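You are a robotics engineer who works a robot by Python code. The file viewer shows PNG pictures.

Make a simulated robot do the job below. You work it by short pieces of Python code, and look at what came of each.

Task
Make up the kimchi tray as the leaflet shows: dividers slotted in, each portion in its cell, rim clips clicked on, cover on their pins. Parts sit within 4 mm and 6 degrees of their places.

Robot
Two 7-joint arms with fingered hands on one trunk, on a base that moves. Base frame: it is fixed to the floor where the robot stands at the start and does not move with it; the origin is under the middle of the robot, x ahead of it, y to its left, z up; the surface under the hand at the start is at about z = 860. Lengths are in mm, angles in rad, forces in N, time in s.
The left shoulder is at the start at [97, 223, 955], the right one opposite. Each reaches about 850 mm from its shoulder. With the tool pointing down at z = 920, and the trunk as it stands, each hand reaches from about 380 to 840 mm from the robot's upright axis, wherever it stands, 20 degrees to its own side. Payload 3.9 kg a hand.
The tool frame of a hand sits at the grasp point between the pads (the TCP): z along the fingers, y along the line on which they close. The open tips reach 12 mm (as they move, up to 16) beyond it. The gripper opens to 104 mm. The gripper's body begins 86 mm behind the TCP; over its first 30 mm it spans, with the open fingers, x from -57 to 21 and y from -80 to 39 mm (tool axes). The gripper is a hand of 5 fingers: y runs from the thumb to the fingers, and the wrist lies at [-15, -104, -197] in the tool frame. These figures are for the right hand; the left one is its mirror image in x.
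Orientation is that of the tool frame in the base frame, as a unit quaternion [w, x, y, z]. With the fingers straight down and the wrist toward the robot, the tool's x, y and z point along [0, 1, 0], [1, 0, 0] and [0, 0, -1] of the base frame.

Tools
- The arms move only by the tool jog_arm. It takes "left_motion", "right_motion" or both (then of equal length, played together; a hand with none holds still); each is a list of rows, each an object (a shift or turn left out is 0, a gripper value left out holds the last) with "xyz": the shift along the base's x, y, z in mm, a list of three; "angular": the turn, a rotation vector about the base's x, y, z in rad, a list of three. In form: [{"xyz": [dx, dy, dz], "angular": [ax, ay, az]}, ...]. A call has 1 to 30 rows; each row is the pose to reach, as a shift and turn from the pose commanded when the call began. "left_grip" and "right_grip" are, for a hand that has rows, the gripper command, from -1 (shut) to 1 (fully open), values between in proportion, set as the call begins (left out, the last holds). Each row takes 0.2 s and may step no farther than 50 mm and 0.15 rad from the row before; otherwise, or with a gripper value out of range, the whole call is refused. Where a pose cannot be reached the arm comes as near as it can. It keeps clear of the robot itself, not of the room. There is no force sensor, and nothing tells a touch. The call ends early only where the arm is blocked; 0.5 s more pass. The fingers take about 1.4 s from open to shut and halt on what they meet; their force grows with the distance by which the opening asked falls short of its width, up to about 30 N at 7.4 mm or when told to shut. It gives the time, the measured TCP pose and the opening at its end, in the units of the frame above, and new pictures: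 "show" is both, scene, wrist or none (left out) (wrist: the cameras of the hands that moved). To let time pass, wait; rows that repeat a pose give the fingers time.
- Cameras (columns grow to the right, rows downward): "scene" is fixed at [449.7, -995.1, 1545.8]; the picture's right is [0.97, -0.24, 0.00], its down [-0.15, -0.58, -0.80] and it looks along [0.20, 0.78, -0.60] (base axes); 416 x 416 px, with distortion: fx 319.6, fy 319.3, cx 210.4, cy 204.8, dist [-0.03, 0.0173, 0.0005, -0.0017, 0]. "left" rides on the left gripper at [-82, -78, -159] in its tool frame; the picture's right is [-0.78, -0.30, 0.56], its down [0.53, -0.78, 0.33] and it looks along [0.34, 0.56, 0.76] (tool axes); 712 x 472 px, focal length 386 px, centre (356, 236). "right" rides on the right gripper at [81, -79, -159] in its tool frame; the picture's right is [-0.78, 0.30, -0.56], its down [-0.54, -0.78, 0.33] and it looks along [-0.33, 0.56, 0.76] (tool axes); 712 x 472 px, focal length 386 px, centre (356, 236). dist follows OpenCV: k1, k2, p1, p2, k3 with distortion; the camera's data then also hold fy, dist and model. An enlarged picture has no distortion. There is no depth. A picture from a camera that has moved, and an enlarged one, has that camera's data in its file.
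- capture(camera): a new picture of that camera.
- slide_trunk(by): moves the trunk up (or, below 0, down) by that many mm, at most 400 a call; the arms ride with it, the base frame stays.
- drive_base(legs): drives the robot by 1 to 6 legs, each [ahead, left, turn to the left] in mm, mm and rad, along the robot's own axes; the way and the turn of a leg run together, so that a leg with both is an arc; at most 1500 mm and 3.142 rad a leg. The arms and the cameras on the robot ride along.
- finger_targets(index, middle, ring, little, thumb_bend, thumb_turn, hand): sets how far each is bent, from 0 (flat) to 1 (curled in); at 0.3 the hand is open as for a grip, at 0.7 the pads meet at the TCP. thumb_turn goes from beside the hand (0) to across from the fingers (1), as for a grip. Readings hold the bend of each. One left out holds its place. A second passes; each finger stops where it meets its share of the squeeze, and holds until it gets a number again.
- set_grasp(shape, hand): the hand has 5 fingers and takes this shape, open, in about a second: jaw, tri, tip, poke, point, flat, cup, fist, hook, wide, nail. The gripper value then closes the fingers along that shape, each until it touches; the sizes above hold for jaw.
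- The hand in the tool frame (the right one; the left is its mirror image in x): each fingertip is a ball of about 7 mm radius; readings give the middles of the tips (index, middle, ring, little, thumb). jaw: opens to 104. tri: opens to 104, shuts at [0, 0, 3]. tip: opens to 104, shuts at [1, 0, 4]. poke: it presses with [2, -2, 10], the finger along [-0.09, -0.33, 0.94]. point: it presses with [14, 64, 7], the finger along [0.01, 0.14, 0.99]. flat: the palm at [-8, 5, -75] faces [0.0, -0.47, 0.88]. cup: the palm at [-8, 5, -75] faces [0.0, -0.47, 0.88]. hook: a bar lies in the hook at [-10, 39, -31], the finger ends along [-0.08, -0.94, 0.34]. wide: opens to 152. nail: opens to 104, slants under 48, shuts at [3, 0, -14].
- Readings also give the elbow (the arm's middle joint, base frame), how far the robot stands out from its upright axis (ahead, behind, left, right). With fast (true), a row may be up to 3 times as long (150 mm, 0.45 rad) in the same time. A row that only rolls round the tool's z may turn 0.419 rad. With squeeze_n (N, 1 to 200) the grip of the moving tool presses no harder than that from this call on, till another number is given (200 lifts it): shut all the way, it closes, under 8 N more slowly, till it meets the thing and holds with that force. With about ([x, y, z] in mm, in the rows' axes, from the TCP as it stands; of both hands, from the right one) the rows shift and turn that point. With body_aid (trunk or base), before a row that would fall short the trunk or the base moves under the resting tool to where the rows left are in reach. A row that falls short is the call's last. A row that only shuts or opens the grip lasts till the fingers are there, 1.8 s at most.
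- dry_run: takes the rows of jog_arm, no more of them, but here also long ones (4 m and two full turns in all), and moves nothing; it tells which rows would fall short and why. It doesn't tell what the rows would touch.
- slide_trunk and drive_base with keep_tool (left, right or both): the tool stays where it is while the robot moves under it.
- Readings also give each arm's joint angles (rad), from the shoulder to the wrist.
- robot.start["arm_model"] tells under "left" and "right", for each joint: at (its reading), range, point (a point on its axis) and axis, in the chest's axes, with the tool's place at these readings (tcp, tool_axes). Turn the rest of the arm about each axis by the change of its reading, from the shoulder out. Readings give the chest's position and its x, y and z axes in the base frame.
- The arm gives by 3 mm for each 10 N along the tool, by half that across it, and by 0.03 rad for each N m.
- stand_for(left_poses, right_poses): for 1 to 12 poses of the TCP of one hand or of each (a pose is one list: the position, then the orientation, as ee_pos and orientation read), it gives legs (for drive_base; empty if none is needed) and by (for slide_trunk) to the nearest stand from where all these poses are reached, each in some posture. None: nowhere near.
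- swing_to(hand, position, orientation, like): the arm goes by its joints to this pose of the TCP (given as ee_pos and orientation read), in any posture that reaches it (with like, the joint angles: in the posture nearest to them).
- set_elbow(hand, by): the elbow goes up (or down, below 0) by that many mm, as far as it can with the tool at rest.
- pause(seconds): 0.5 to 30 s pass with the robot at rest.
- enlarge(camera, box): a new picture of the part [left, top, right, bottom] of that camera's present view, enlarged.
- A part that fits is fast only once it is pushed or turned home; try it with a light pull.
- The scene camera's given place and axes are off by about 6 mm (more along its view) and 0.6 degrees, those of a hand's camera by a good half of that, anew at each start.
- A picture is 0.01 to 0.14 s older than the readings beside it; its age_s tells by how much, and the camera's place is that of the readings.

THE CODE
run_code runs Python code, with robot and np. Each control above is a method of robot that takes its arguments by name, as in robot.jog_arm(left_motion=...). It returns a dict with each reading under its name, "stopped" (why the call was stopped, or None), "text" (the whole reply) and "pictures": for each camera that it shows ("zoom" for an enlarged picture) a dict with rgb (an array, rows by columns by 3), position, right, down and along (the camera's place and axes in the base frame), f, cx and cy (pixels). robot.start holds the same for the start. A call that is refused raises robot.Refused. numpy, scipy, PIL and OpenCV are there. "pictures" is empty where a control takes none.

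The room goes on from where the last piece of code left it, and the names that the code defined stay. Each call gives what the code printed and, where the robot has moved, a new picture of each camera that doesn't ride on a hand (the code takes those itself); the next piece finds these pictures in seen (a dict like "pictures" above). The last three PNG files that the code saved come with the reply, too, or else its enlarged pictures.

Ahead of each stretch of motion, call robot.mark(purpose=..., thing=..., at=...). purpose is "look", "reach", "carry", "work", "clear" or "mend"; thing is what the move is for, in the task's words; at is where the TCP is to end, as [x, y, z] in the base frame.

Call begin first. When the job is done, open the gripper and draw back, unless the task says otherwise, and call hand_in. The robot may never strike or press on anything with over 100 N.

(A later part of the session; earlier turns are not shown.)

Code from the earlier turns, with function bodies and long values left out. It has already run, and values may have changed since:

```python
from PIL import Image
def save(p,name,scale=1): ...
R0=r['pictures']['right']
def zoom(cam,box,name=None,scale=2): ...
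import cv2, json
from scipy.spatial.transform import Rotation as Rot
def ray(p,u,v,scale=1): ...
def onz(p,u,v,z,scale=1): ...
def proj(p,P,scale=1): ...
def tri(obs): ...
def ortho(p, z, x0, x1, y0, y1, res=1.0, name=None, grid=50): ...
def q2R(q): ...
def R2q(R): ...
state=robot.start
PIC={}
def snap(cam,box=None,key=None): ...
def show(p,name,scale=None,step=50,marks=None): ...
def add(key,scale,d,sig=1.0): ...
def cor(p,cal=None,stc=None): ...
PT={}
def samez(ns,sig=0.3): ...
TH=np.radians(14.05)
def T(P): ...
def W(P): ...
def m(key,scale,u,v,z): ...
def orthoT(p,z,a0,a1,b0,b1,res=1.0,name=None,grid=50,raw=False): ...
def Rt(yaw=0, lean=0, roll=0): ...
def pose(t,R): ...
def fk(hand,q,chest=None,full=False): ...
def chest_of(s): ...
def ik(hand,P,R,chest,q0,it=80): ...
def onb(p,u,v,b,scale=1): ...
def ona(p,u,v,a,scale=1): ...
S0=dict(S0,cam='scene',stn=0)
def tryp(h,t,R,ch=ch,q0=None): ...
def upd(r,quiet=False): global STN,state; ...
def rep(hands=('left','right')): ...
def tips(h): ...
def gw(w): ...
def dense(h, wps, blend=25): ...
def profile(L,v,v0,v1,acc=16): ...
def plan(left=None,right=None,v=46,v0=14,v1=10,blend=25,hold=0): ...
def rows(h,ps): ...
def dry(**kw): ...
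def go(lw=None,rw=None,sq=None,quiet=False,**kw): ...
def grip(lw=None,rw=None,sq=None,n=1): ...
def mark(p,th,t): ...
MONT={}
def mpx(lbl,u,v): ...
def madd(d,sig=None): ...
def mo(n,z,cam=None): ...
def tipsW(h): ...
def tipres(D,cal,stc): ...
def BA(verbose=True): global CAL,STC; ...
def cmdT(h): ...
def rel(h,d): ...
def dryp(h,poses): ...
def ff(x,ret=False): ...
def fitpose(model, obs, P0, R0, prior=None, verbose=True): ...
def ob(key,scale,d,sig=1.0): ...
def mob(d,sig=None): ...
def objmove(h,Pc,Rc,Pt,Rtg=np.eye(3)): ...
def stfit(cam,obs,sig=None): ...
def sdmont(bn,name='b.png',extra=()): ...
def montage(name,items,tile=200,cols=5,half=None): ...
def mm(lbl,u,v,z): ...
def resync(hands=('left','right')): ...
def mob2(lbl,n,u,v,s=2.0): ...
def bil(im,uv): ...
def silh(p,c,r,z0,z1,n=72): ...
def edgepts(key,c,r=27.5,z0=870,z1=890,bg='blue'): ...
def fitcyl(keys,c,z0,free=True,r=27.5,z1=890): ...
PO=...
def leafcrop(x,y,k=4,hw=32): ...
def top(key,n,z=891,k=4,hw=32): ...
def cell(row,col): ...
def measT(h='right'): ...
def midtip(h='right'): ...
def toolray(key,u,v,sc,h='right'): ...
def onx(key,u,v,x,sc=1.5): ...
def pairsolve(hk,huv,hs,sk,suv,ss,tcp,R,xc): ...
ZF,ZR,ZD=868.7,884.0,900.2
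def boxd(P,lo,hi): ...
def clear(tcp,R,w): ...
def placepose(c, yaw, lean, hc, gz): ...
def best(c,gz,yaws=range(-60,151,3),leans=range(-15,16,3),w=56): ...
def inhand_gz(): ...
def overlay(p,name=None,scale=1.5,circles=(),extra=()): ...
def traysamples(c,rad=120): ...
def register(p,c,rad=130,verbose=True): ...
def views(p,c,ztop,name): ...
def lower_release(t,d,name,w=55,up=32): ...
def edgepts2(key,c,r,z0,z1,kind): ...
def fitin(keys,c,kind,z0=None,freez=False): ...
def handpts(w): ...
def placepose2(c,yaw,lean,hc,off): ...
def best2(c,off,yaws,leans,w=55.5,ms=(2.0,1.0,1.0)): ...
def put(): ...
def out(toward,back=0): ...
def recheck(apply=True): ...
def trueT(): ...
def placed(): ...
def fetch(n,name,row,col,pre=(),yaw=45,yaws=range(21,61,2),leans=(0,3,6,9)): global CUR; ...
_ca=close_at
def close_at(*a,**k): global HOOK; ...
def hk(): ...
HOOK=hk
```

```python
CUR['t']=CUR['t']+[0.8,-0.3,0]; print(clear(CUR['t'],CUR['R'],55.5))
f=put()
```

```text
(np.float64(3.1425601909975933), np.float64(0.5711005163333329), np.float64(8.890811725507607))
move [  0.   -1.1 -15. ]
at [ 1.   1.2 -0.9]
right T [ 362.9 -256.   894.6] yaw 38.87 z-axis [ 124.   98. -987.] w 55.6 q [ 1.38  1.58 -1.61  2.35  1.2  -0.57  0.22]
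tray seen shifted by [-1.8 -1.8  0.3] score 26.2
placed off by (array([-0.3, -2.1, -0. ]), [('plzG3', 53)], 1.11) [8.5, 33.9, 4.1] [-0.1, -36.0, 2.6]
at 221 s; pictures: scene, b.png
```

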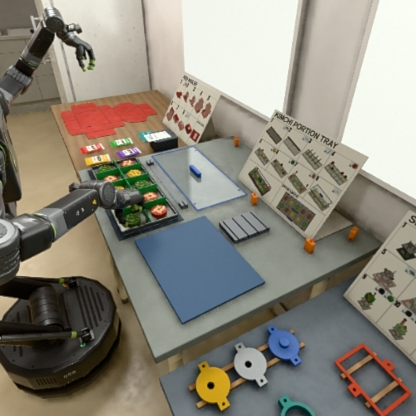

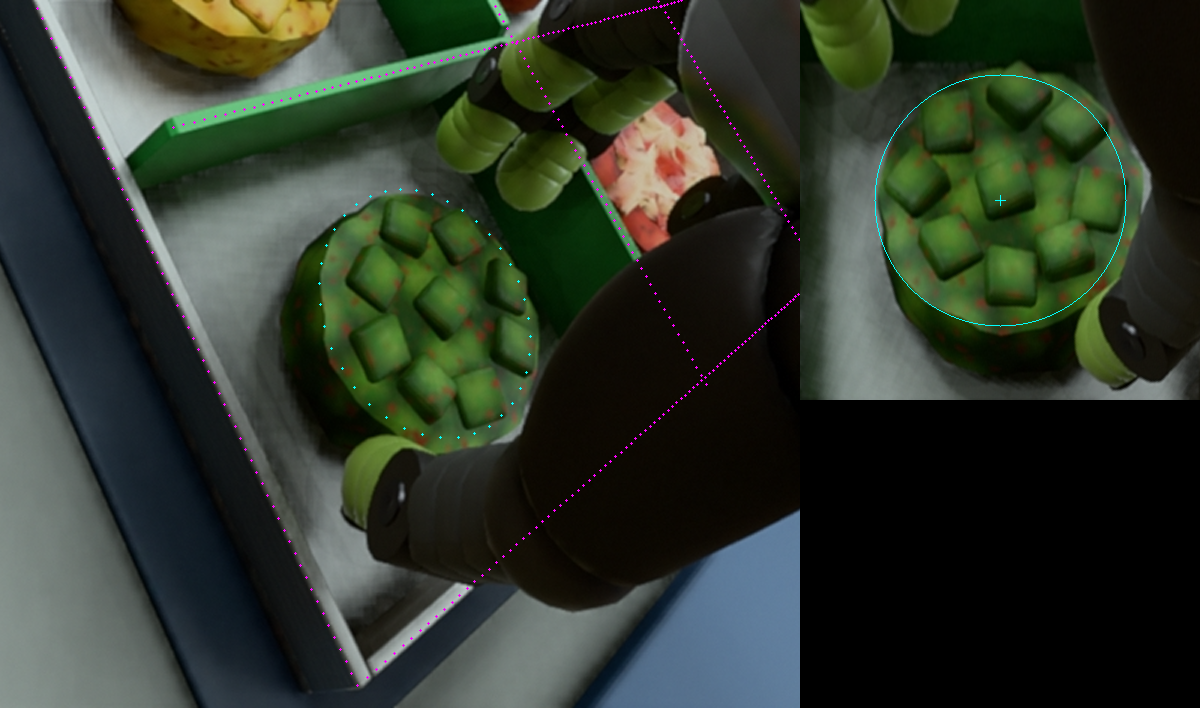

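```python
ZT=862.8
CL=dict(t1=(7.2,14,38),t2=(-7.2,14,38),t3=(-7.2,-14,38),t4=(7.2,-14,38),pin=(0,0,50.5),b2=(-7.3,14,0.5),b3=(-7.3,-14,0.5))
zt=PT['B4'][2]; print('clip top z',zt,T(PT['pinA']),T(PT['pinB']),T(PT['pinC']),T(PT['pinD']))
print('A',[m('l0b',1.5,*uv,zt) for uv in((277,266),(331,308),(497,201),(443,155))])
print('B',[m('rG3z',1.5,*uv,zt) for uv in((386,369),(356,404),(466,550),(492,517))], [m('s0e',2,*uv,zt) for uv in((131,523),(204,594),(243,578))])
print('C',[m('rG3z',1.5,*uv,zt) for uv in((672,180),(672,256),(718,305))],[m('s0e',2,*uv,zt) for uv in((659,423),(726,440),(754,400))])
k=[k for k in PIC if k.endswith('_pinD')]; print(k)
ims=[]
for key in k:
    p=PIC[key]; u,v=proj(cor(p),PT['pinD']-[0,0,22]); hf=130 if key[0]=='l' else 55; s=400/(2*hf)
    M=np.array([[s,0,200-s*u],[0,s,200-s*v]]); ims.append(cv2.warpAffine(p['rgb'],M,(400,400),flags=cv2.INTER_CUBIC)); MONT[key]=(key,key,'D',M,(400*(len(ims)-1),0))
Image.fromarray(np.hstack(ims)).save('a.png')
show(snap('scene',[0,130,150,280],'sch'),'b.png')
show(PIC['sb'],'c.png')
```

```text
clip top z 898.1950885606798 [ 779.08 -347.85  911.45] [ 789.75 -622.09  911.01] [ 949.3  -646.34  910.53] [974.32  77.34 911.7 ]
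A [array([ 790.1, -336.8,  898.2]), array([ 776.7, -333.7,  898.2]), array([ 769. , -359.2,  898.2]), array([ 782.5, -363.3,  898.2])]
B [array([ 797.4, -609.7,  898.2]), array([ 781.7, -609. ,  898.2]), array([ 781.5, -636.2,  898.2]), array([ 795.8, -637.4,  898.2])] [array([ 785. , -607.7,  898.2]), array([ 783.2, -636. ,  898.2]), array([ 795.9, -636.3,  898.2])]
C [array([ 958.2, -636.6,  898.2]), array([ 932. , -644.4,  898.2]), array([ 937.1, -658.3,  898.2])] [array([ 935.1, -643.8,  898.2]), array([ 945.4, -656.8,  898.2]), array([ 964.9, -649.1,  898.2])]
['l3_pinD', 's3_pinD', 'l4_pinD']
at 221 s; pictures: a.png, b.png, c.png
```

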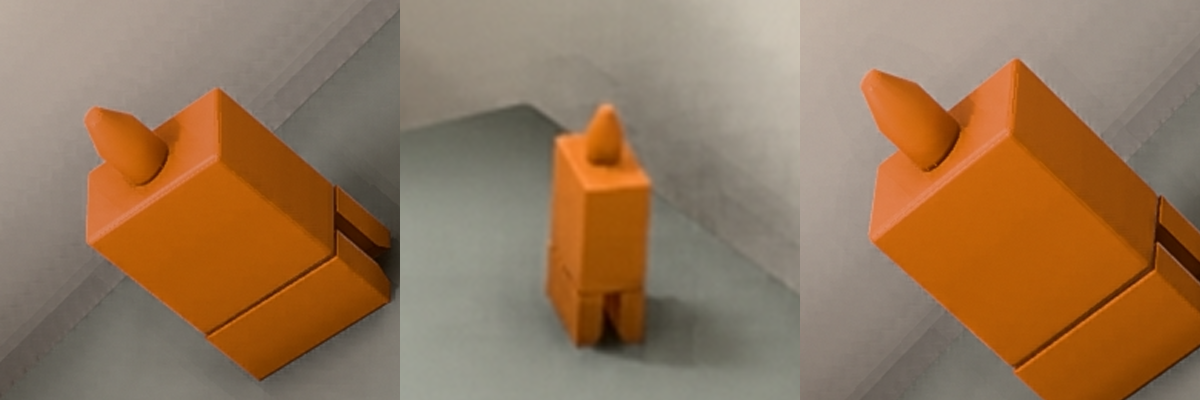

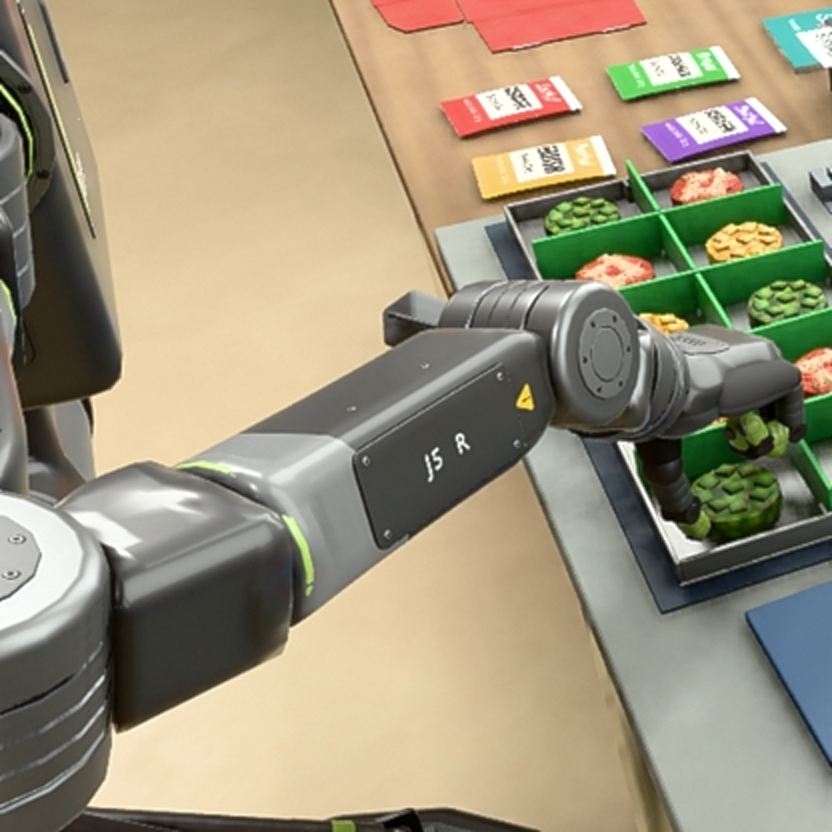

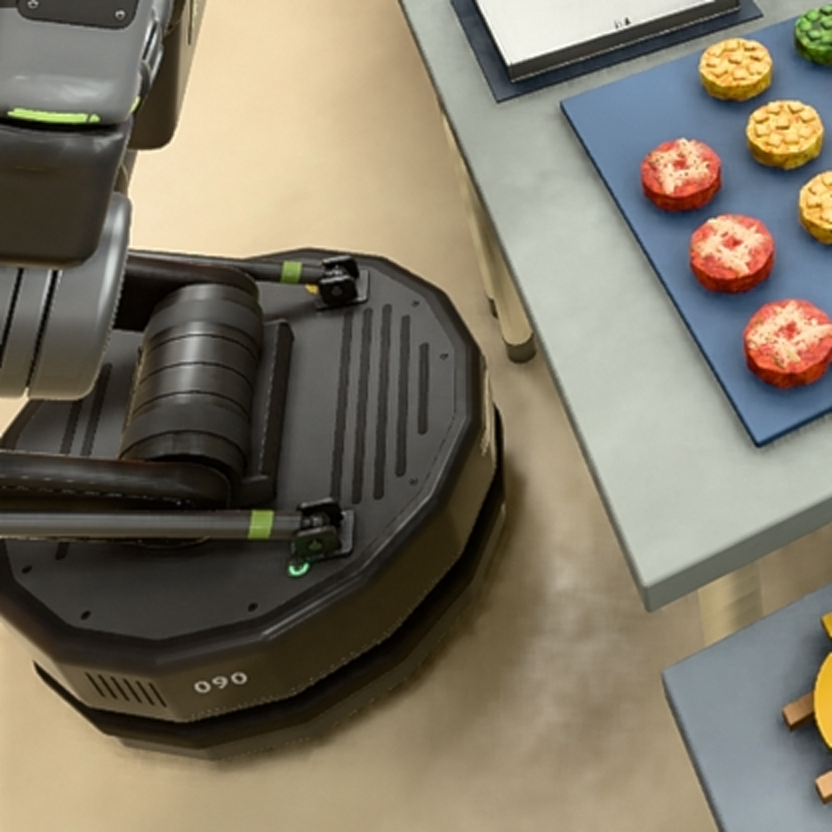

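```python
def inchest(key,u,v,sc,st):
    o,d=ray(cor(PIC[key]),u,v,sc); cp,cR=chest_of(st); return cR.T@(o-cp),cR.T@d
print('chest corner in chest axes',tri([inchest('sch',121,378,2,state),inchest('sb',176,142,2,robot.start)]))
for y in(-60,-90,-120):
    o,d=inchest('sch',121,378,2,state); print(y,o+d*(y-o[1])/d[1],end=' ')
    o,d=inchest('sb',176,142,2,robot.start); print(o+d*(y-o[1])/d[1])
print('D',[mm(k,*uv,zt) for k,uv in(('l4_pinD',(869,238)),('l4_pinD',(1010,135)),('l4_pinD',(1018,59)),('s3_pinD',(553,139)),('s3_pinD',(585,189)),('s3_pinD',(651,182)))])
print('right leg',ona(PIC['sb'],735,610,313,2),ona(PIC['sb'],698,610,313,2),ona(PIC['sb'],762,585,313,2),'table underside',onb(PIC['sb'],647,610,-712,2))
print('bench corner',[m('sb',2,663,672,z) for z in(700,750,800)])
# neighbour bench: disc centre seen by two cameras
print(tri([ray(cor(S0),285,343),ray(cor(PIC['rG3']),706,686,1.5)]),T(tri([ray(cor(S0),285,343),ray(cor(PIC['rG3']),706,686,1.5)])[0]))
R0c=R0|dict(cam='right',stn=0)
P,e=tri([ray(cor(S0),343,295),ray(cor(R0c),400,123)]); print('neighbour leaflet bottom-left',T(P),e)
P,e=tri([ray(cor(S0),415,211),ray(cor(R0c),487,0)]); print('neighbour leaflet top-left?',T(P),e)
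print('our leaflet',T(tri([ray(cor(PIC['s0e']),220,548,2),ray(cor(PIC['rG3z']),213,412,1.5)])[0]),onb(S0,367,157,-598))
print('wall',m('rG3z',1.5,754,472,ZT),m('rG3z',1.5,525,155,ZT))
print(state['robot x, y, heading'],T(state['chest position']))
```

```text
chest corner in chest axes (array([  96.53, -124.28, -163.15]), [2.49, 2.49])
-60 [  88.79  -60.   -201.19] [  92.35  -60.   -224.69]
-90 [  91.24  -90.   -183.32] [  95.45  -90.   -196.1 ]
-120 [  93.7  -120.   -165.44] [  98.56 -120.   -167.5 ]
D [array([974.6,  93.5, 898.2]), array([964.7,  67.6, 898.2]), array([979.3,  63.2, 898.2]), array([971.6,  93.3, 898.2]), array([964.2,  68.5, 898.2]), array([978.9,  64.9, 898.2])]
right leg [ 313.   -712.97  789.21] [ 313.   -634.12  651.64] [ 313.   -759.41  895.17] table underside [ 264.07 -712.    833.55]
bench corner [array([ 272.6, -683.7,  700. ]), array([ 267.8, -707.2,  750. ]), array([ 263. , -730.7,  800. ])]
(array([ 745.  , -638.72,  802.33]), [1.1, 1.1]) [ 567.65 -800.47  802.33]
neighbour leaflet bottom-left [ 811.22 -763.07  795.25] [0.44, 0.44]
neighbour leaflet top-left? [ 970.75 -773.61 1028.39] [19.26, 19.26]
our leaflet [ 831.21 -601.38  860.29] [ 963.66 -598.   1125.41]
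wall [1013.4 -710.9  862.8] [1013.8 -621.1  862.8]
[-2.9, -2.1, 0.251] [ -11.84    1.31 1147.  ]
at 221 s; pictures: none, as the robot has not moved
```

```python
cp0,cR0=chest_of(state); x_,y_,hd=state['robot x, y, heading']
Rh=Rot.from_rotvec([0,0,hd]).as_matrix(); cpl=Rh.T@(cp0-[x_,y_,0]); cRl=Rh.T@cR0; print(cpl)
def chest_at(a,b,th):
    Rz=Rot.from_rotvec([0,0,TH+np.radians(th)]).as_matrix(); return W((a,b,0))+Rz@cpl+[3,0,-3],Rz@cRl
QR=np.array([1.5,1.0,-1.55,1.5,1.5,-1.0,0.]); QL=np.array([1.5,1.0,-1.55,1.5,1.2,-1.0,0.5])
def evalp(h,t,yaw,ch,lean=0):
    q,ep,er,mg=ik(h,W(t),Rt(yaw,lean),ch,QR if h=='right' else QL,it=50)
    pts=fk(h,q,ch,True)[2]; wr=ch[1].T@(pts[5][0]-ch[0])
    dc=np.linalg.norm(np.maximum(np.abs(wr-[0,0,-30])-[96,125,135],0))
    return ep<1 and er<0.5,round(float(mg),2),round(float(q[3]),2),int(dc)
for st in((120,-400,30),(130,-400,35),(110,-400,45),(120,-380,40),(100,-420,45),(140,-390,25)):
    ch=chest_at(*st)
    print(st,'leg',int(np.hypot(313-st[0],-675-st[1])),[(n,)+evalp('right',t,y,ch) for n,t,y in(('C',(949,-646,930),15),('C0',(949,-646,890),15),('NR90',(316,-262,905),90),('FR90',(502,-262,905),90),('A',(779,-348,890),-16),('FR0',(502,-262,905),0),('B',(790,-622,890),-2))])
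for st in((120,-100,-40),(130,-110,-35),(140,-120,-30),(110,-90,-45)):
    ch=chest_at(*st); print(st,'leg',int(np.hypot(313-st[0],147-st[1])),evalp('left',(974,77,890),-19,ch),evalp('left',(974,77,930),-19,ch))
for st in((0,100,0),(0,50,0),(-10,80,-10),(0,0,0),(20,0,-15),(0,0,-15)):
    ch=chest_at(*st); print(st,[(n,)+evalp(h,t,y,ch) for n,h,t,y in(('L NL','left',(316,107,905),0),('L FL','left',(502,107,905),0),('R NL','right',(316,107,905),0),('R FL','right',(502,107,905),0),('R cov','right',(683,-68,885),0),('R cov2','right',(409,-77,940),0),('L cov','left',(683,-68,885),0),('L cov2','left',(409,-77,940),0))])
```

```text
[  -8.5     2.69 1147.  ]
(120, -400, 30) leg 335 [('C', np.True_, 0.67, 0.7, 633), ('C0', np.True_, 0.64, 0.68, 635), ('NR90', np.False_, 0.0, 2.51, 120), ('FR90', np.True_, 0.36, 2.15, 276), ('A', np.True_, 0.48, 1.52, 436), ('FR0', np.True_, 0.25, 2.16, 214), ('B', np.True_, 0.76, 1.75, 459)]
(130, -400, 35) leg 330 [('C', np.True_, 0.88, 0.91, 624), ('C0', np.True_, 0.86, 0.89, 625), ('NR90', np.False_, 0.0, 2.51, 122), ('FR90', np.True_, 0.27, 2.25, 258), ('A', np.True_, 0.44, 1.65, 418), ('FR0', np.True_, 0.23, 2.24, 202), ('B', np.True_, 0.67, 1.85, 450)]
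(110, -400, 45) leg 341 [('C', np.True_, 0.87, 0.9, 646), ('C0', np.True_, 0.85, 0.88, 647), ('NR90', np.False_, 0.0, 2.51, 150), ('FR90', np.True_, 0.19, 2.33, 264), ('A', np.True_, 0.45, 1.73, 425), ('FR0', np.True_, 0.17, 2.34, 203), ('B', np.True_, 0.67, 1.85, 473)]
(120, -380, 40) leg 352 [('C', np.True_, 0.84, 0.87, 642), ('C0', np.True_, 0.82, 0.85, 643), ('NR90', np.False_, 0.0, 2.51, 144), ('FR90', np.True_, 0.18, 2.33, 255), ('A', np.True_, 0.45, 1.73, 416), ('FR0', np.True_, 0.16, 2.36, 191), ('B', np.True_, 0.68, 1.83, 470)]
(100, -420, 45) leg 332 [('C', np.True_, 0.83, 0.86, 647), ('C0', np.True_, 0.81, 0.84, 648), ('NR90', np.False_, 0.0, 2.51, 149), ('FR90', np.True_, 0.26, 2.26, 278), ('A', np.True_, 0.46, 1.65, 439), ('FR0', np.True_, 0.19, 2.26, 224), ('B', np.True_, 0.69, 1.82, 473)]
(140, -390, 25) leg 333 [('C', np.True_, 0.71, 0.75, 619), ('C0', np.True_, 0.69, 0.73, 621), ('NR90', np.False_, 0.0, 2.51, 103), ('FR90', np.True_, 0.36, 2.16, 264), ('A', np.True_, 0.47, 1.53, 423), ('FR0', np.True_, 0.27, 2.16, 193), ('B', np.True_, 0.75, 1.77, 446)]
(120, -100, -40) leg 313 (np.True_, 0.77, 0.8, 636) (np.True_, 0.79, 0.82, 635)
(130, -110, -35) leg 315 (np.True_, 0.73, 0.77, 630) (np.True_, 0.75, 0.79, 629)
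(140, -120, -30) leg 318 (np.True_, 0.68, 0.71, 625) (np.True_, 0.7, 0.74, 623)
(110, -90, -45) leg 312 (np.True_, 0.79, 0.82, 644) (np.True_, 0.81, 0.85, 643)
(0, 100, 0) [('L NL', np.True_, 0.14, 2.37, 123), ('L FL', np.True_, 0.53, 1.81, 309), ('R NL', np.True_, 0.16, 2.35, 123), ('R FL', np.True_, 0.54, 1.8, 308), ('R cov', np.True_, 0.88, 1.15, 494), ('R cov2', np.True_, 0.14, 2.37, 224), ('L cov', np.False_, 0.08, 0.38, 489), ('L cov2', np.True_, 0.18, 1.57, 217)]
(0, 50, 0) [('L NL', np.True_, 0.02, 2.49, 123), ('L FL', np.True_, 0.56, 1.9, 309), ('R NL', np.True_, 0.3, 2.21, 123), ('R FL', np.True_, 0.53, 1.68, 308), ('R cov', np.True_, 0.77, 1.11, 490), ('R cov2', np.True_, 0.17, 2.34, 214), ('L cov', np.False_, 0.0, 0.23, 491), ('L cov2', np.True_, 0.33, 1.75, 214)]
(-10, 80, -10) [('L NL', np.True_, 0.0, 2.51, 122), ('L FL', np.True_, 0.5, 1.97, 305), ('R NL', np.True_, 0.34, 2.18, 127), ('R FL', np.True_, 0.46, 1.56, 310), ('R cov', np.True_, 0.49, 0.75, 520), ('R cov2', np.True_, 0.32, 2.19, 248), ('L cov', np.True_, 0.14, 0.32, 514), ('L cov2', np.True_, 0.39, 1.75, 243)]
(0, 0, 0) [('L NL', np.False_, 0.0, 2.51, 146), ('L FL', np.True_, 0.54, 1.97, 309), ('R NL', np.True_, 0.29, 2.05, 123), ('R FL', np.True_, 0.43, 1.53, 308), ('R cov', np.True_, 0.65, 1.04, 490), ('R cov2', np.True_, 0.24, 2.28, 214), ('L cov', np.True_, 0.2, 0.56, 490), ('L cov2', np.True_, 0.42, 1.91, 214)]
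(20, 0, -15) [('L NL', np.False_, 0.0, 2.51, 167), ('L FL', np.True_, 0.25, 2.27, 259), ('R NL', np.True_, 0.1, 1.97, 73), ('R FL', np.True_, 0.14, 1.38, 259), ('R cov', np.True_, 0.26, 0.73, 473), ('R cov2', np.True_, 0.36, 2.15, 208), ('L cov', np.True_, 0.71, 1.21, 465), ('L cov2', np.True_, 0.34, 2.15, 200)]
(0, 0, -15) [('L NL', np.False_, 0.0, 2.51, 173), ('L FL', np.True_, 0.32, 2.2, 279), ('R NL', np.True_, 0.12, 1.92, 93), ('R FL', np.True_, 0.13, 1.29, 279), ('R cov', np.True_, 0.14, 0.46, 492), ('R cov2', np.True_, 0.43, 2.08, 227), ('L cov', np.True_, 0.69, 1.1, 484), ('L cov2', np.True_, 0.35, 2.1, 219)]
at 221 s; pictures: none, as the robot has not moved
```

```python
print('feet',m('r0b',1.5,492,660,0),m('r0b',1.5,578,673,0),m('sb',2,520,350,0))
for y in(-40,-70,-100):
    for uv in((93,402),(95,475)):
        o,d=inchest('sch',*uv,2,state); print(y,(o+d*(y-o[1])/d[1]).round(0),end=' ')
print()
for st in((20,-30,15),(10,-20,20),(30,0,15),(0,-40,20),(40,-20,10),(20,20,20)):
    ch=chest_at(*st); print(st,[(n,)+evalp(h,t,y,ch) for n,h,t,y in(('NR90','right',(316,-262,905),90),('A','right',(779,-348,890),-16),('R FL','right',(502,107,905),0),('R cov','right',(683,-68,885),0),('R cov2','right',(409,-77,930),0))])
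for st in((120,-400,35),(125,-400,32)):
    ch=chest_at(*st); print(st,evalp('left',(316,107,905),0,ch),evalp('left',(502,107,905),0,ch),evalp('right',(949,-646,890),15,ch))
ch=chest_at(125,-125,-42); print(evalp('left',(974,77,890),-19,ch),evalp('left',(660,-158,990),-75,ch))
```

```text
feet [ 315.9 -679.2    0. ] [ 316.2 -767.     0. ] [323.7 146.2   0. ]
-40 [  69.  -40. -226.] -40 [  58.  -40. -277.] -70 [  72.  -70. -207.] -70 [  61.  -70. -257.] -100 [  75. -100. -189.] -100 [  64. -100. -237.] 
(20, -30, 15) [('NR90', np.True_, 0.1, 2.41, 308), ('A', np.True_, 0.92, 0.95, 576), ('R FL', np.True_, 0.41, 1.73, 307), ('R cov', np.True_, 0.77, 1.45, 444), ('R cov2', np.True_, 0.03, 2.48, 169)]
(10, -20, 20) [('NR90', np.True_, 0.11, 2.4, 325), ('A', np.True_, 0.95, 0.98, 585), ('R FL', np.True_, 0.4, 1.81, 314), ('R cov', np.True_, 0.77, 1.51, 444), ('R cov2', np.False_, 0.0, 2.51, 175)]
(30, 0, 15) [('NR90', np.True_, 0.13, 2.38, 326), ('A', np.True_, 0.95, 0.98, 578), ('R FL', np.True_, 0.4, 1.86, 290), ('R cov', np.True_, 0.77, 1.54, 432), ('R cov2', np.False_, 0.0, 2.51, 171)]
(0, -40, 20) [('NR90', np.True_, 0.1, 2.41, 316), ('A', np.True_, 0.9, 0.94, 587), ('R FL', np.True_, 0.41, 1.72, 330), ('R cov', np.True_, 0.77, 1.43, 456), ('R cov2', np.True_, 0.04, 2.47, 181)]
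(40, -20, 10) [('NR90', np.True_, 0.1, 2.41, 301), ('A', np.True_, 0.93, 0.96, 565), ('R FL', np.True_, 0.41, 1.75, 283), ('R cov', np.True_, 0.76, 1.46, 433), ('R cov2', np.True_, 0.02, 2.49, 158)]
(20, 20, 20) [('NR90', np.True_, 0.17, 2.34, 352), ('A', np.True_, 0.95, 0.98, 593), ('R FL', np.True_, 0.38, 1.96, 291), ('R cov', np.True_, 0.79, 1.6, 434), ('R cov2', np.False_, 0.0, 2.51, 195)]
(120, -400, 35) (np.True_, 0.52, 1.99, 380) (np.True_, 1.04, 1.45, 461) (np.True_, 0.77, 0.8, 634)
(125, -400, 32) (np.True_, 0.47, 2.04, 377) (np.True_, 0.99, 1.52, 453) (np.True_, 0.75, 0.78, 630)
(np.True_, 0.82, 0.86, 640) (np.True_, 0.45, 2.07, 368)
at 221 s; pictures: none, as the robot has not moved
```

```python
print('baseboard/floor',m('r0d',1.5,686,500,0),m('r0d',1.5,850,617,0),m('r0d',1.5,688,483,0))
p=snap('scene',[180,40,300,160],'sw1'); show(p,'a.png')
p=snap('scene',[296,150,416,270],'sw2'); show(p,'b.png')
show(snap('left',None,'lw'),'c.png')
```

```text
baseboard/floor [ 2250.5 -1367.7     0. ] [ 2248.9 -1538.4     0. ] [ 2270.4 -1368.5     0. ]
at 221 s; pictures: a.png, b.png, c.png
```

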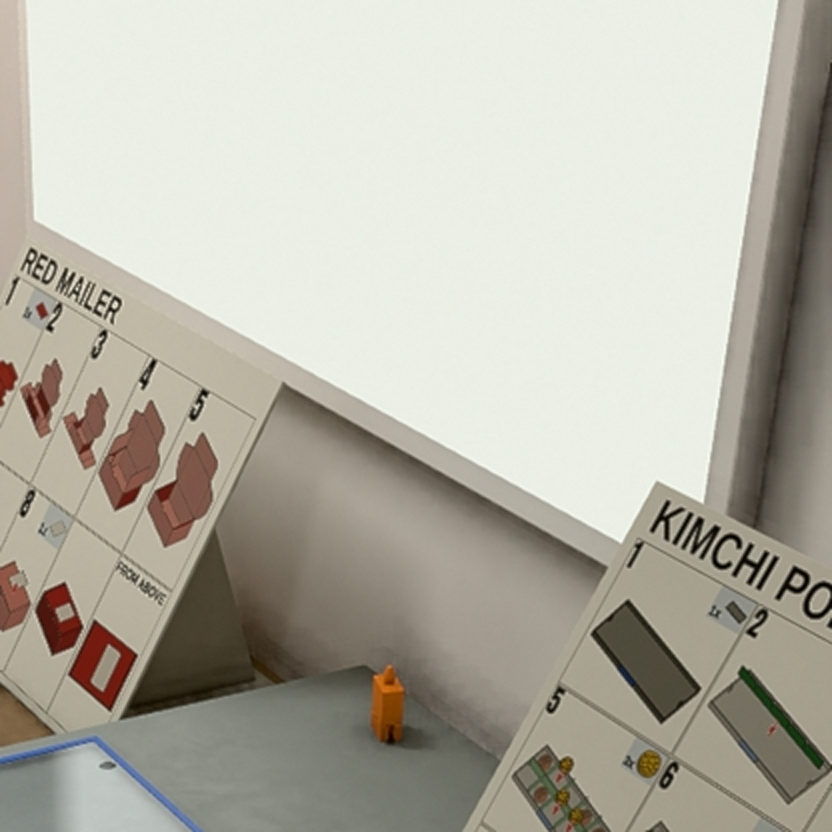

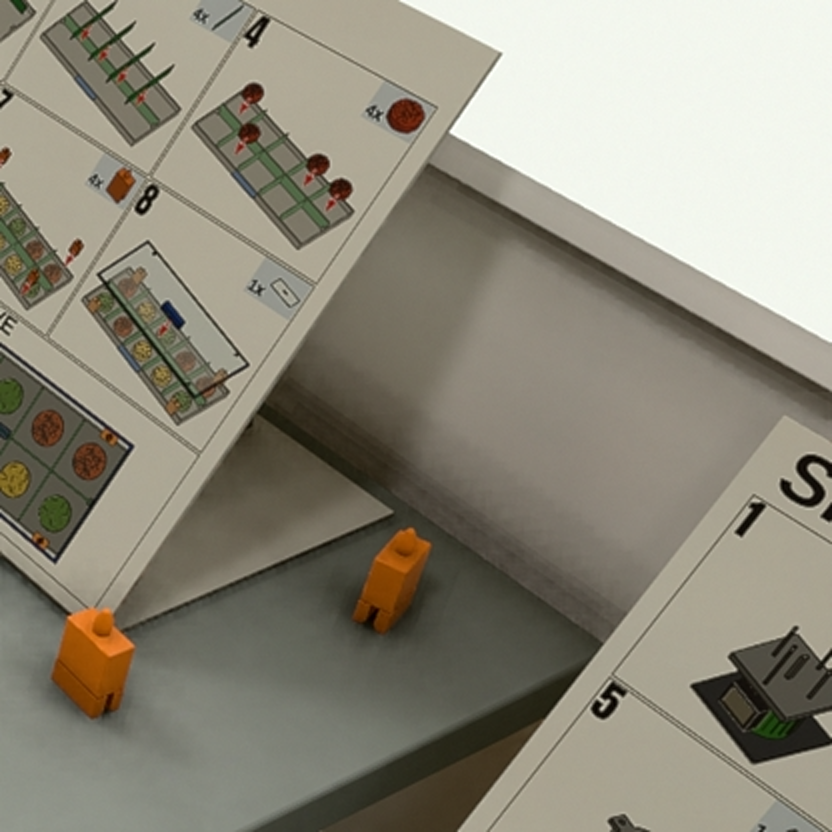

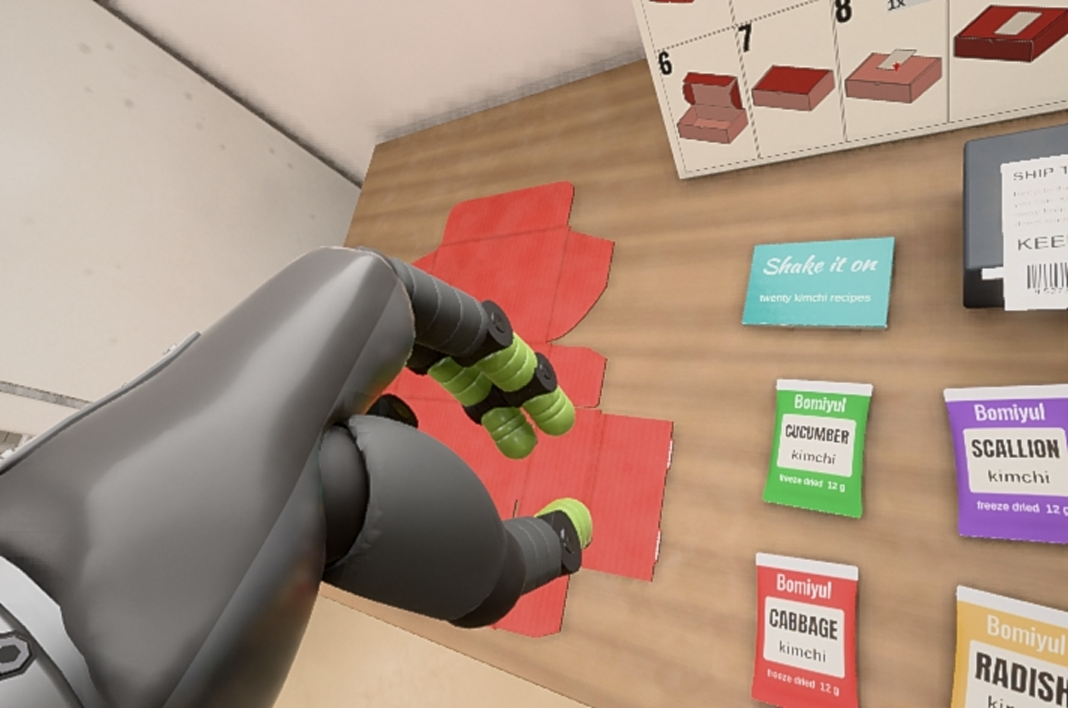

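```python
def line_az(obs):
    rows_=[];rhs=[]
    for p,u,v,sc in obs:
        o,d=ray(cor(p),u,v,sc); o=T(o); d=T(d); n=np.array([-d[2],d[0]]); n/=np.linalg.norm(n); rows_.append(n); rhs.append(n@o[[0,2]])
    x=np.linalg.lstsq(np.array(rows_),np.array(rhs),rcond=None)[0]; return x.round(0),(np.array(rows_)@x-rhs).round(1)
print('pane edge',line_az([(PIC['sw1'],33,220,2),(PIC['sw1'],620,543,2),(PIC['l1'],243,0,1.5),(PIC['l1'],122,150,1.5)]))
print('frame lower edge',line_az([(PIC['sw1'],287,386,2),(PIC['sw1'],606,564,2),(PIC['l1'],280,0,1.5),(PIC['l1'],137,168,1.5)]))
print('frame lower edge R',line_az([(PIC['sw2'],432,165,2),(PIC['sw2'],830,400,2),(PIC['r6'],1012,92,1.5),(PIC['r6'],1066,178,1.5)]))
print('table back-left',m('sw1',2,362,665,ZT),m('l2',1.5,311,125,ZT))
show(PIC['l2'],'a.png'); show(PIC['l1'],'b.png')
```

```text
pane edge (array([1013., 1053.]), array([ 0.7, -0.7,  0.1, -0.1]))
frame lower edge (array([1013., 1036.]), array([ 1. , -1.1,  1. , -1. ]))
frame lower edge R (array([1020., 1031.]), array([-1.4,  1.4, -1.6,  1.7]))
table back-left [1017.5  177.2  862.8] [1018.7  179.4  862.8]
at 221 s; pictures: a.png, b.png
```

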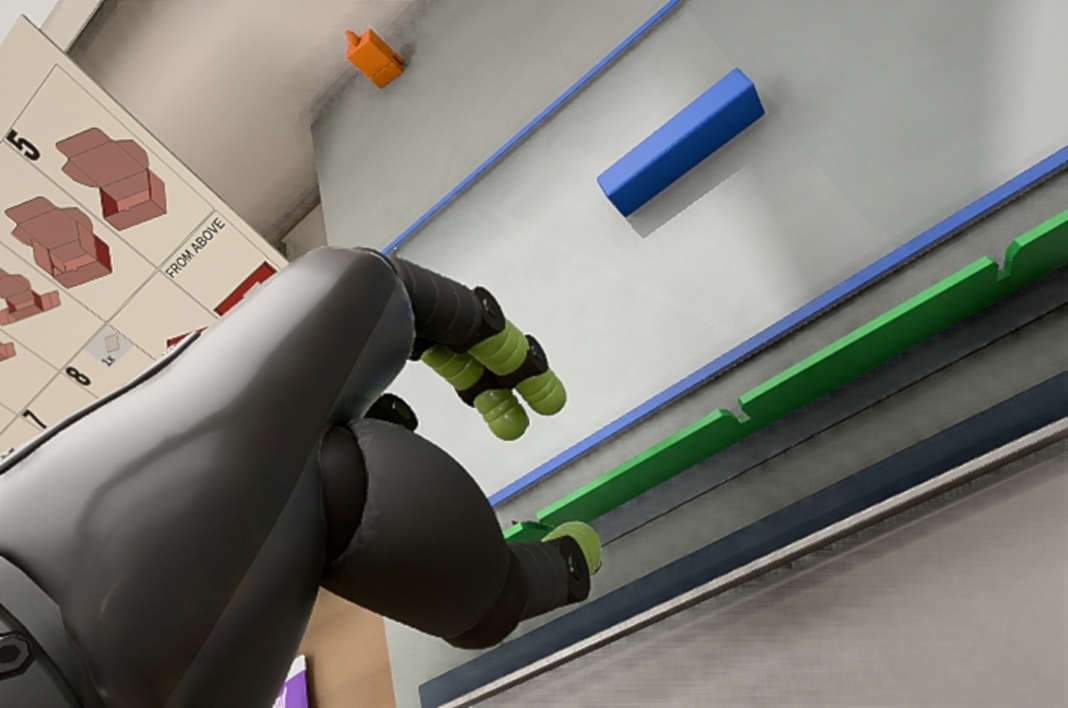

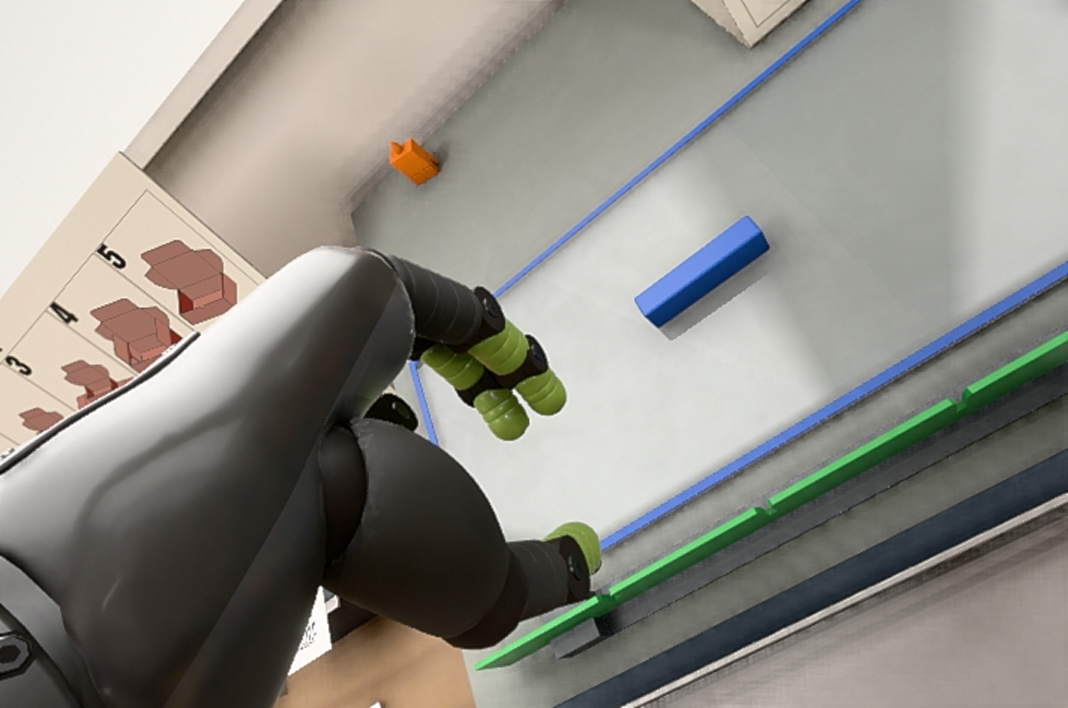

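```python
p=snap('scene',[275,60,325,110],'sw3'); show(p,'a.png')
p=snap('scene',[300,70,350,140],'sw4'); show(p,'b.png')
```

```text
at 221 s; pictures: a.png, b.png
```

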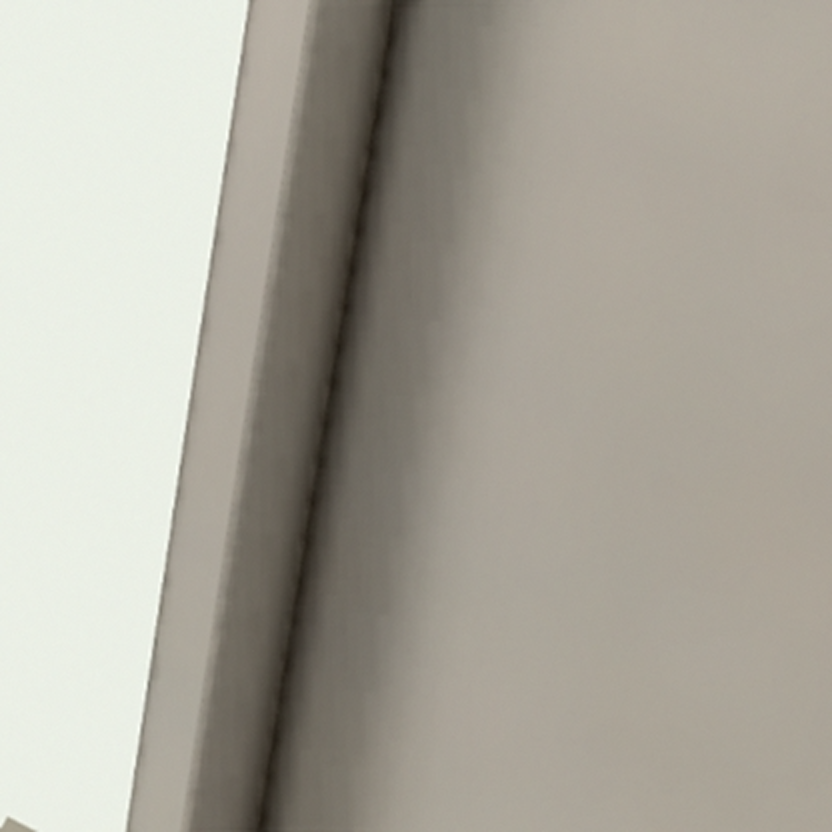

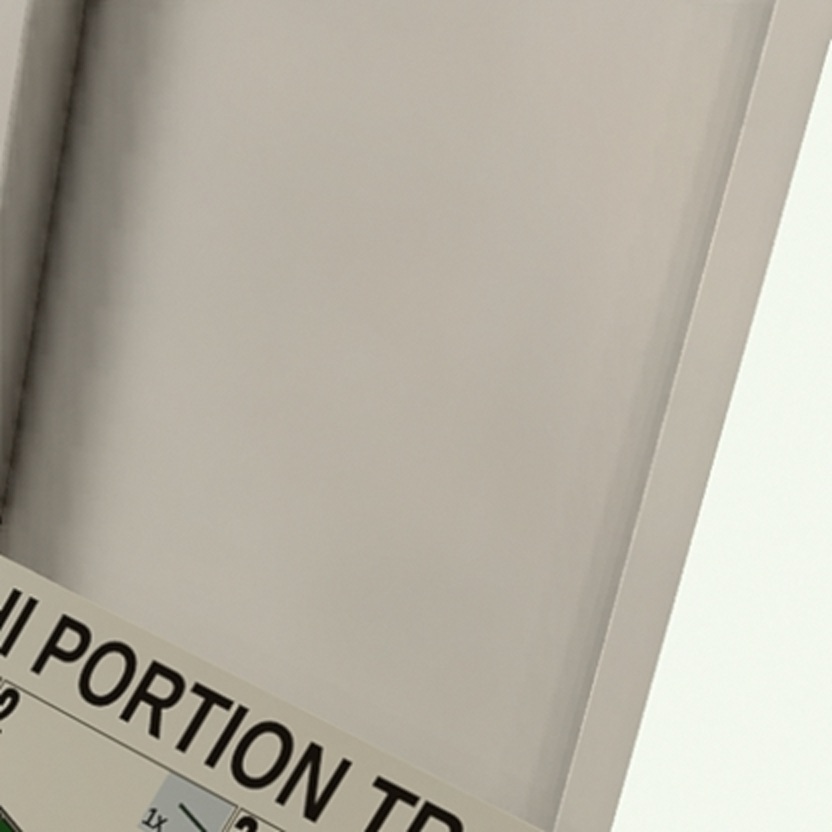

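```python
f_=ona(PIC['sw3'],250,400,1015,2); print(f_,onb(PIC['sw3'],330,400,f_[1],2))
c=cmdT('right')
mark('clear','green portion 3',(400,-400,1010))
go(right=[(tuple(c+[0,0,6]),None,3),((c[0],c[1],945),None,22),((400,-400,1010),Rt(15))],v0=9,v1=12,v=40)
def basepose():
    x,y,h=state['robot x, y, heading']; t=T((x,y,0)); return t[0],t[1],np.degrees(h-TH)
def legs_to(a,b,th,turn_first=False):
    a0,b0,t0=basepose(); dth=np.radians(th-t0); ref=np.radians(th if turn_first else t0)
    d=np.array([[np.cos(ref),np.sin(ref)],[-np.sin(ref),np.cos(ref)]])@[a-a0,b-b0]
    L=[[float(d[0]),float(d[1]),0.0],[0.0,0.0,float(dth)]]
    return L[::-1] if turn_first else L
print(basepose(),legs_to(125,-125,-42))
show(snap('scene',[85,140,205,260],'s30'),'a.png'); show(snap('right',None,'r30'),'b.png')
```

```text
[1015.   -184.68 1212.57] [1038.44 -184.68 1209.64]
right T [ 398.3 -402.9 1012.3] yaw 15.12 z-axis [    0.    -3. -1000.] w 55.2 q [ 1.55  1.65 -1.27  2.07  1.57 -1.12  0.19]
(np.float64(-3.323058243344757), np.float64(-1.3331481205546734), np.float64(0.33124065778366235)) [[127.60597001549782, -124.40664751974228, 0.0], [0.0, 0.0, -0.7388195259324151]]
at 223 s; pictures: scene, a.png, b.png
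```

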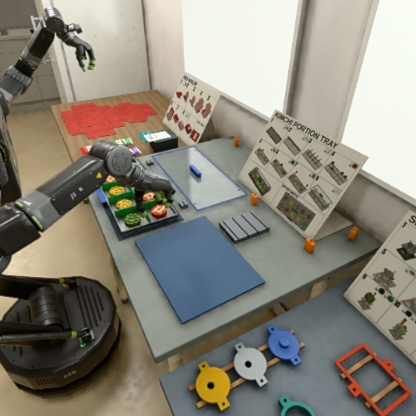

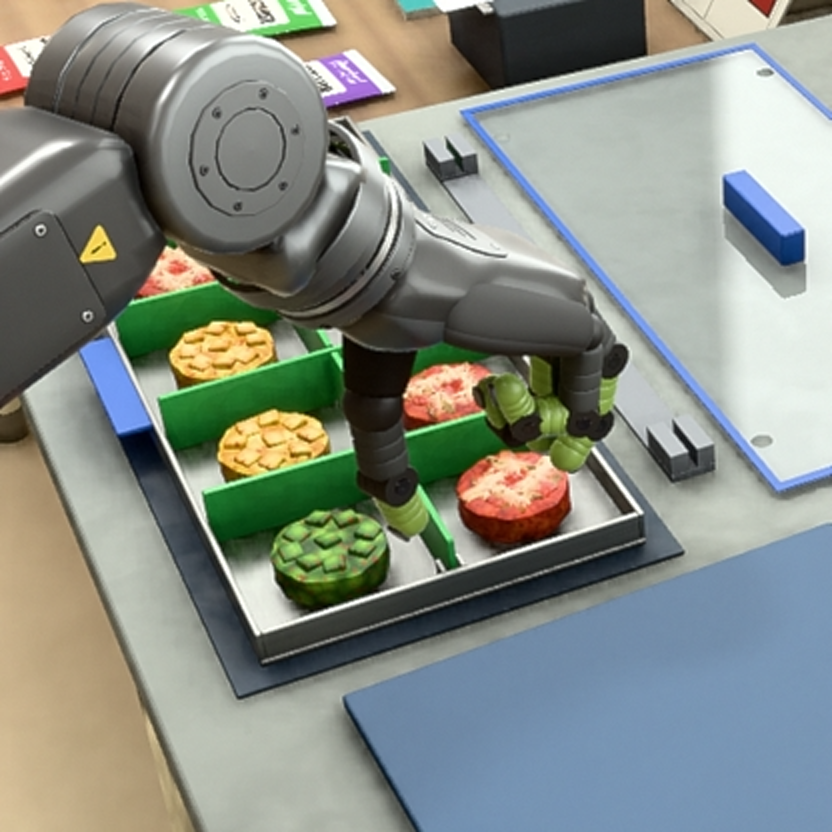

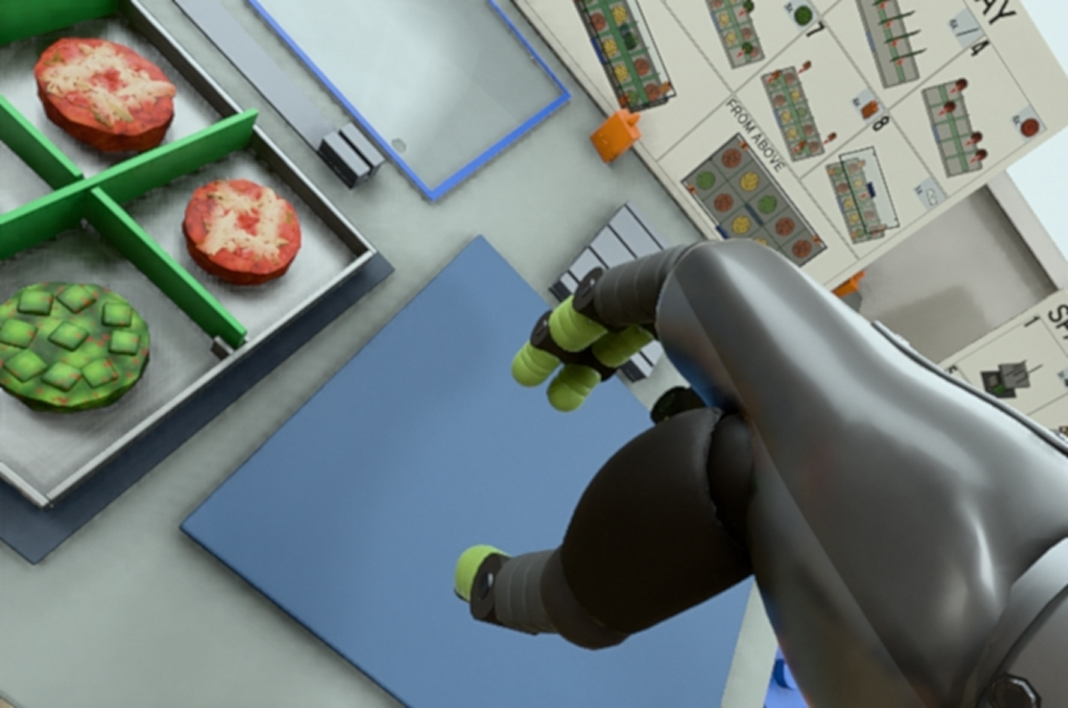

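```python
mark('reach','rim clip (far left on the table)',(974,77,894))
r=upd(robot.drive_base(legs=legs_to(125,-125,-42))); resync(); print(basepose(),r['left_elbow'],r['chest position'])
show(snap('left',None,'l31'),'a.png'); show(snap('scene',[85,140,205,260],'s31'),'b.png')
```

```text
left T [ 782.1  -41.4 1183.7] yaw -6.76 z-axis [   -3.    -2. -1000.] w 20.1 q [ 1.63  1.22 -0.74  1.68  1.06 -1.98  0.73]
right T [ 164.4 -689.4 1012.7] yaw -26.30 z-axis [   -0.    -4. -1000.] w 55.2 q [ 1.55  1.65 -1.27  2.07  1.57 -1.12  0.19]
(np.float64(135.1350347440784), np.float64(-125.25359230264307), np.float64(-41.437382607253355)) [533.3, 312.2, 1158.8] [147.3, -83.2, 1147.5]
at 227 s; pictures: scene, a.png, b.png
```

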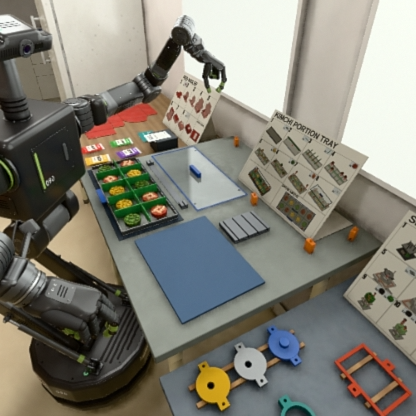

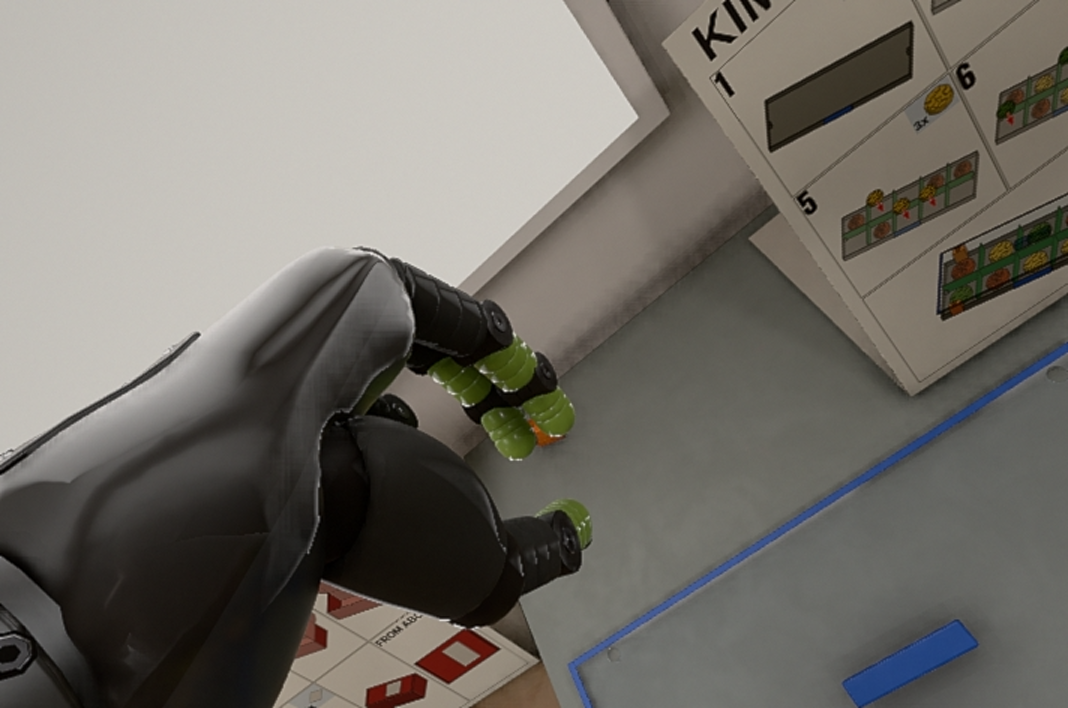

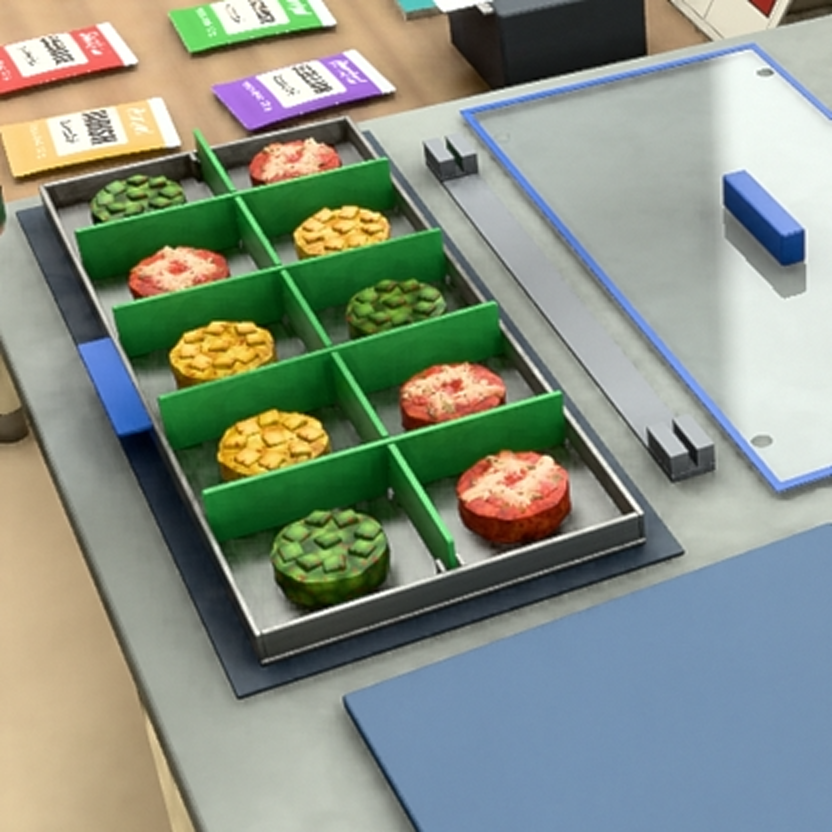

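```python
snap('scene',[88,152,158,222],'sA'); snap('scene',[108,170,178,240],'sB')
LAY={('far',1):'R',('far',2):'Y',('far',3):'G',('far',4):'R',('far',5):'R',('near',1):'G',('near',2):'R',('near',3):'Y',('near',4):'Y',('near',5):'G'}
cir=[tuple(cell(*k))+(ZF+17,) for k in LAY]
a=overlay(PIC['sA'],None,2.5,cir); b=overlay(PIC['sB'],None,2.5,cir)
Image.fromarray(a).save('a.png'); Image.fromarray(b).save('b.png')
o=orthoT(PIC['s31'],ZF+18,300,520,-320,170,2.2,None,0).copy()
for k in LAY:
    c=cell(*k); cv2.circle(o,(int(round((170-c[1])*2.2)),int(round((520-c[0])*2.2))),int(26*2.2),(0,255,255),1)
Image.fromarray(o).save('c.png')
```

```text
at 227 s; pictures: a.png, b.png, c.png
```

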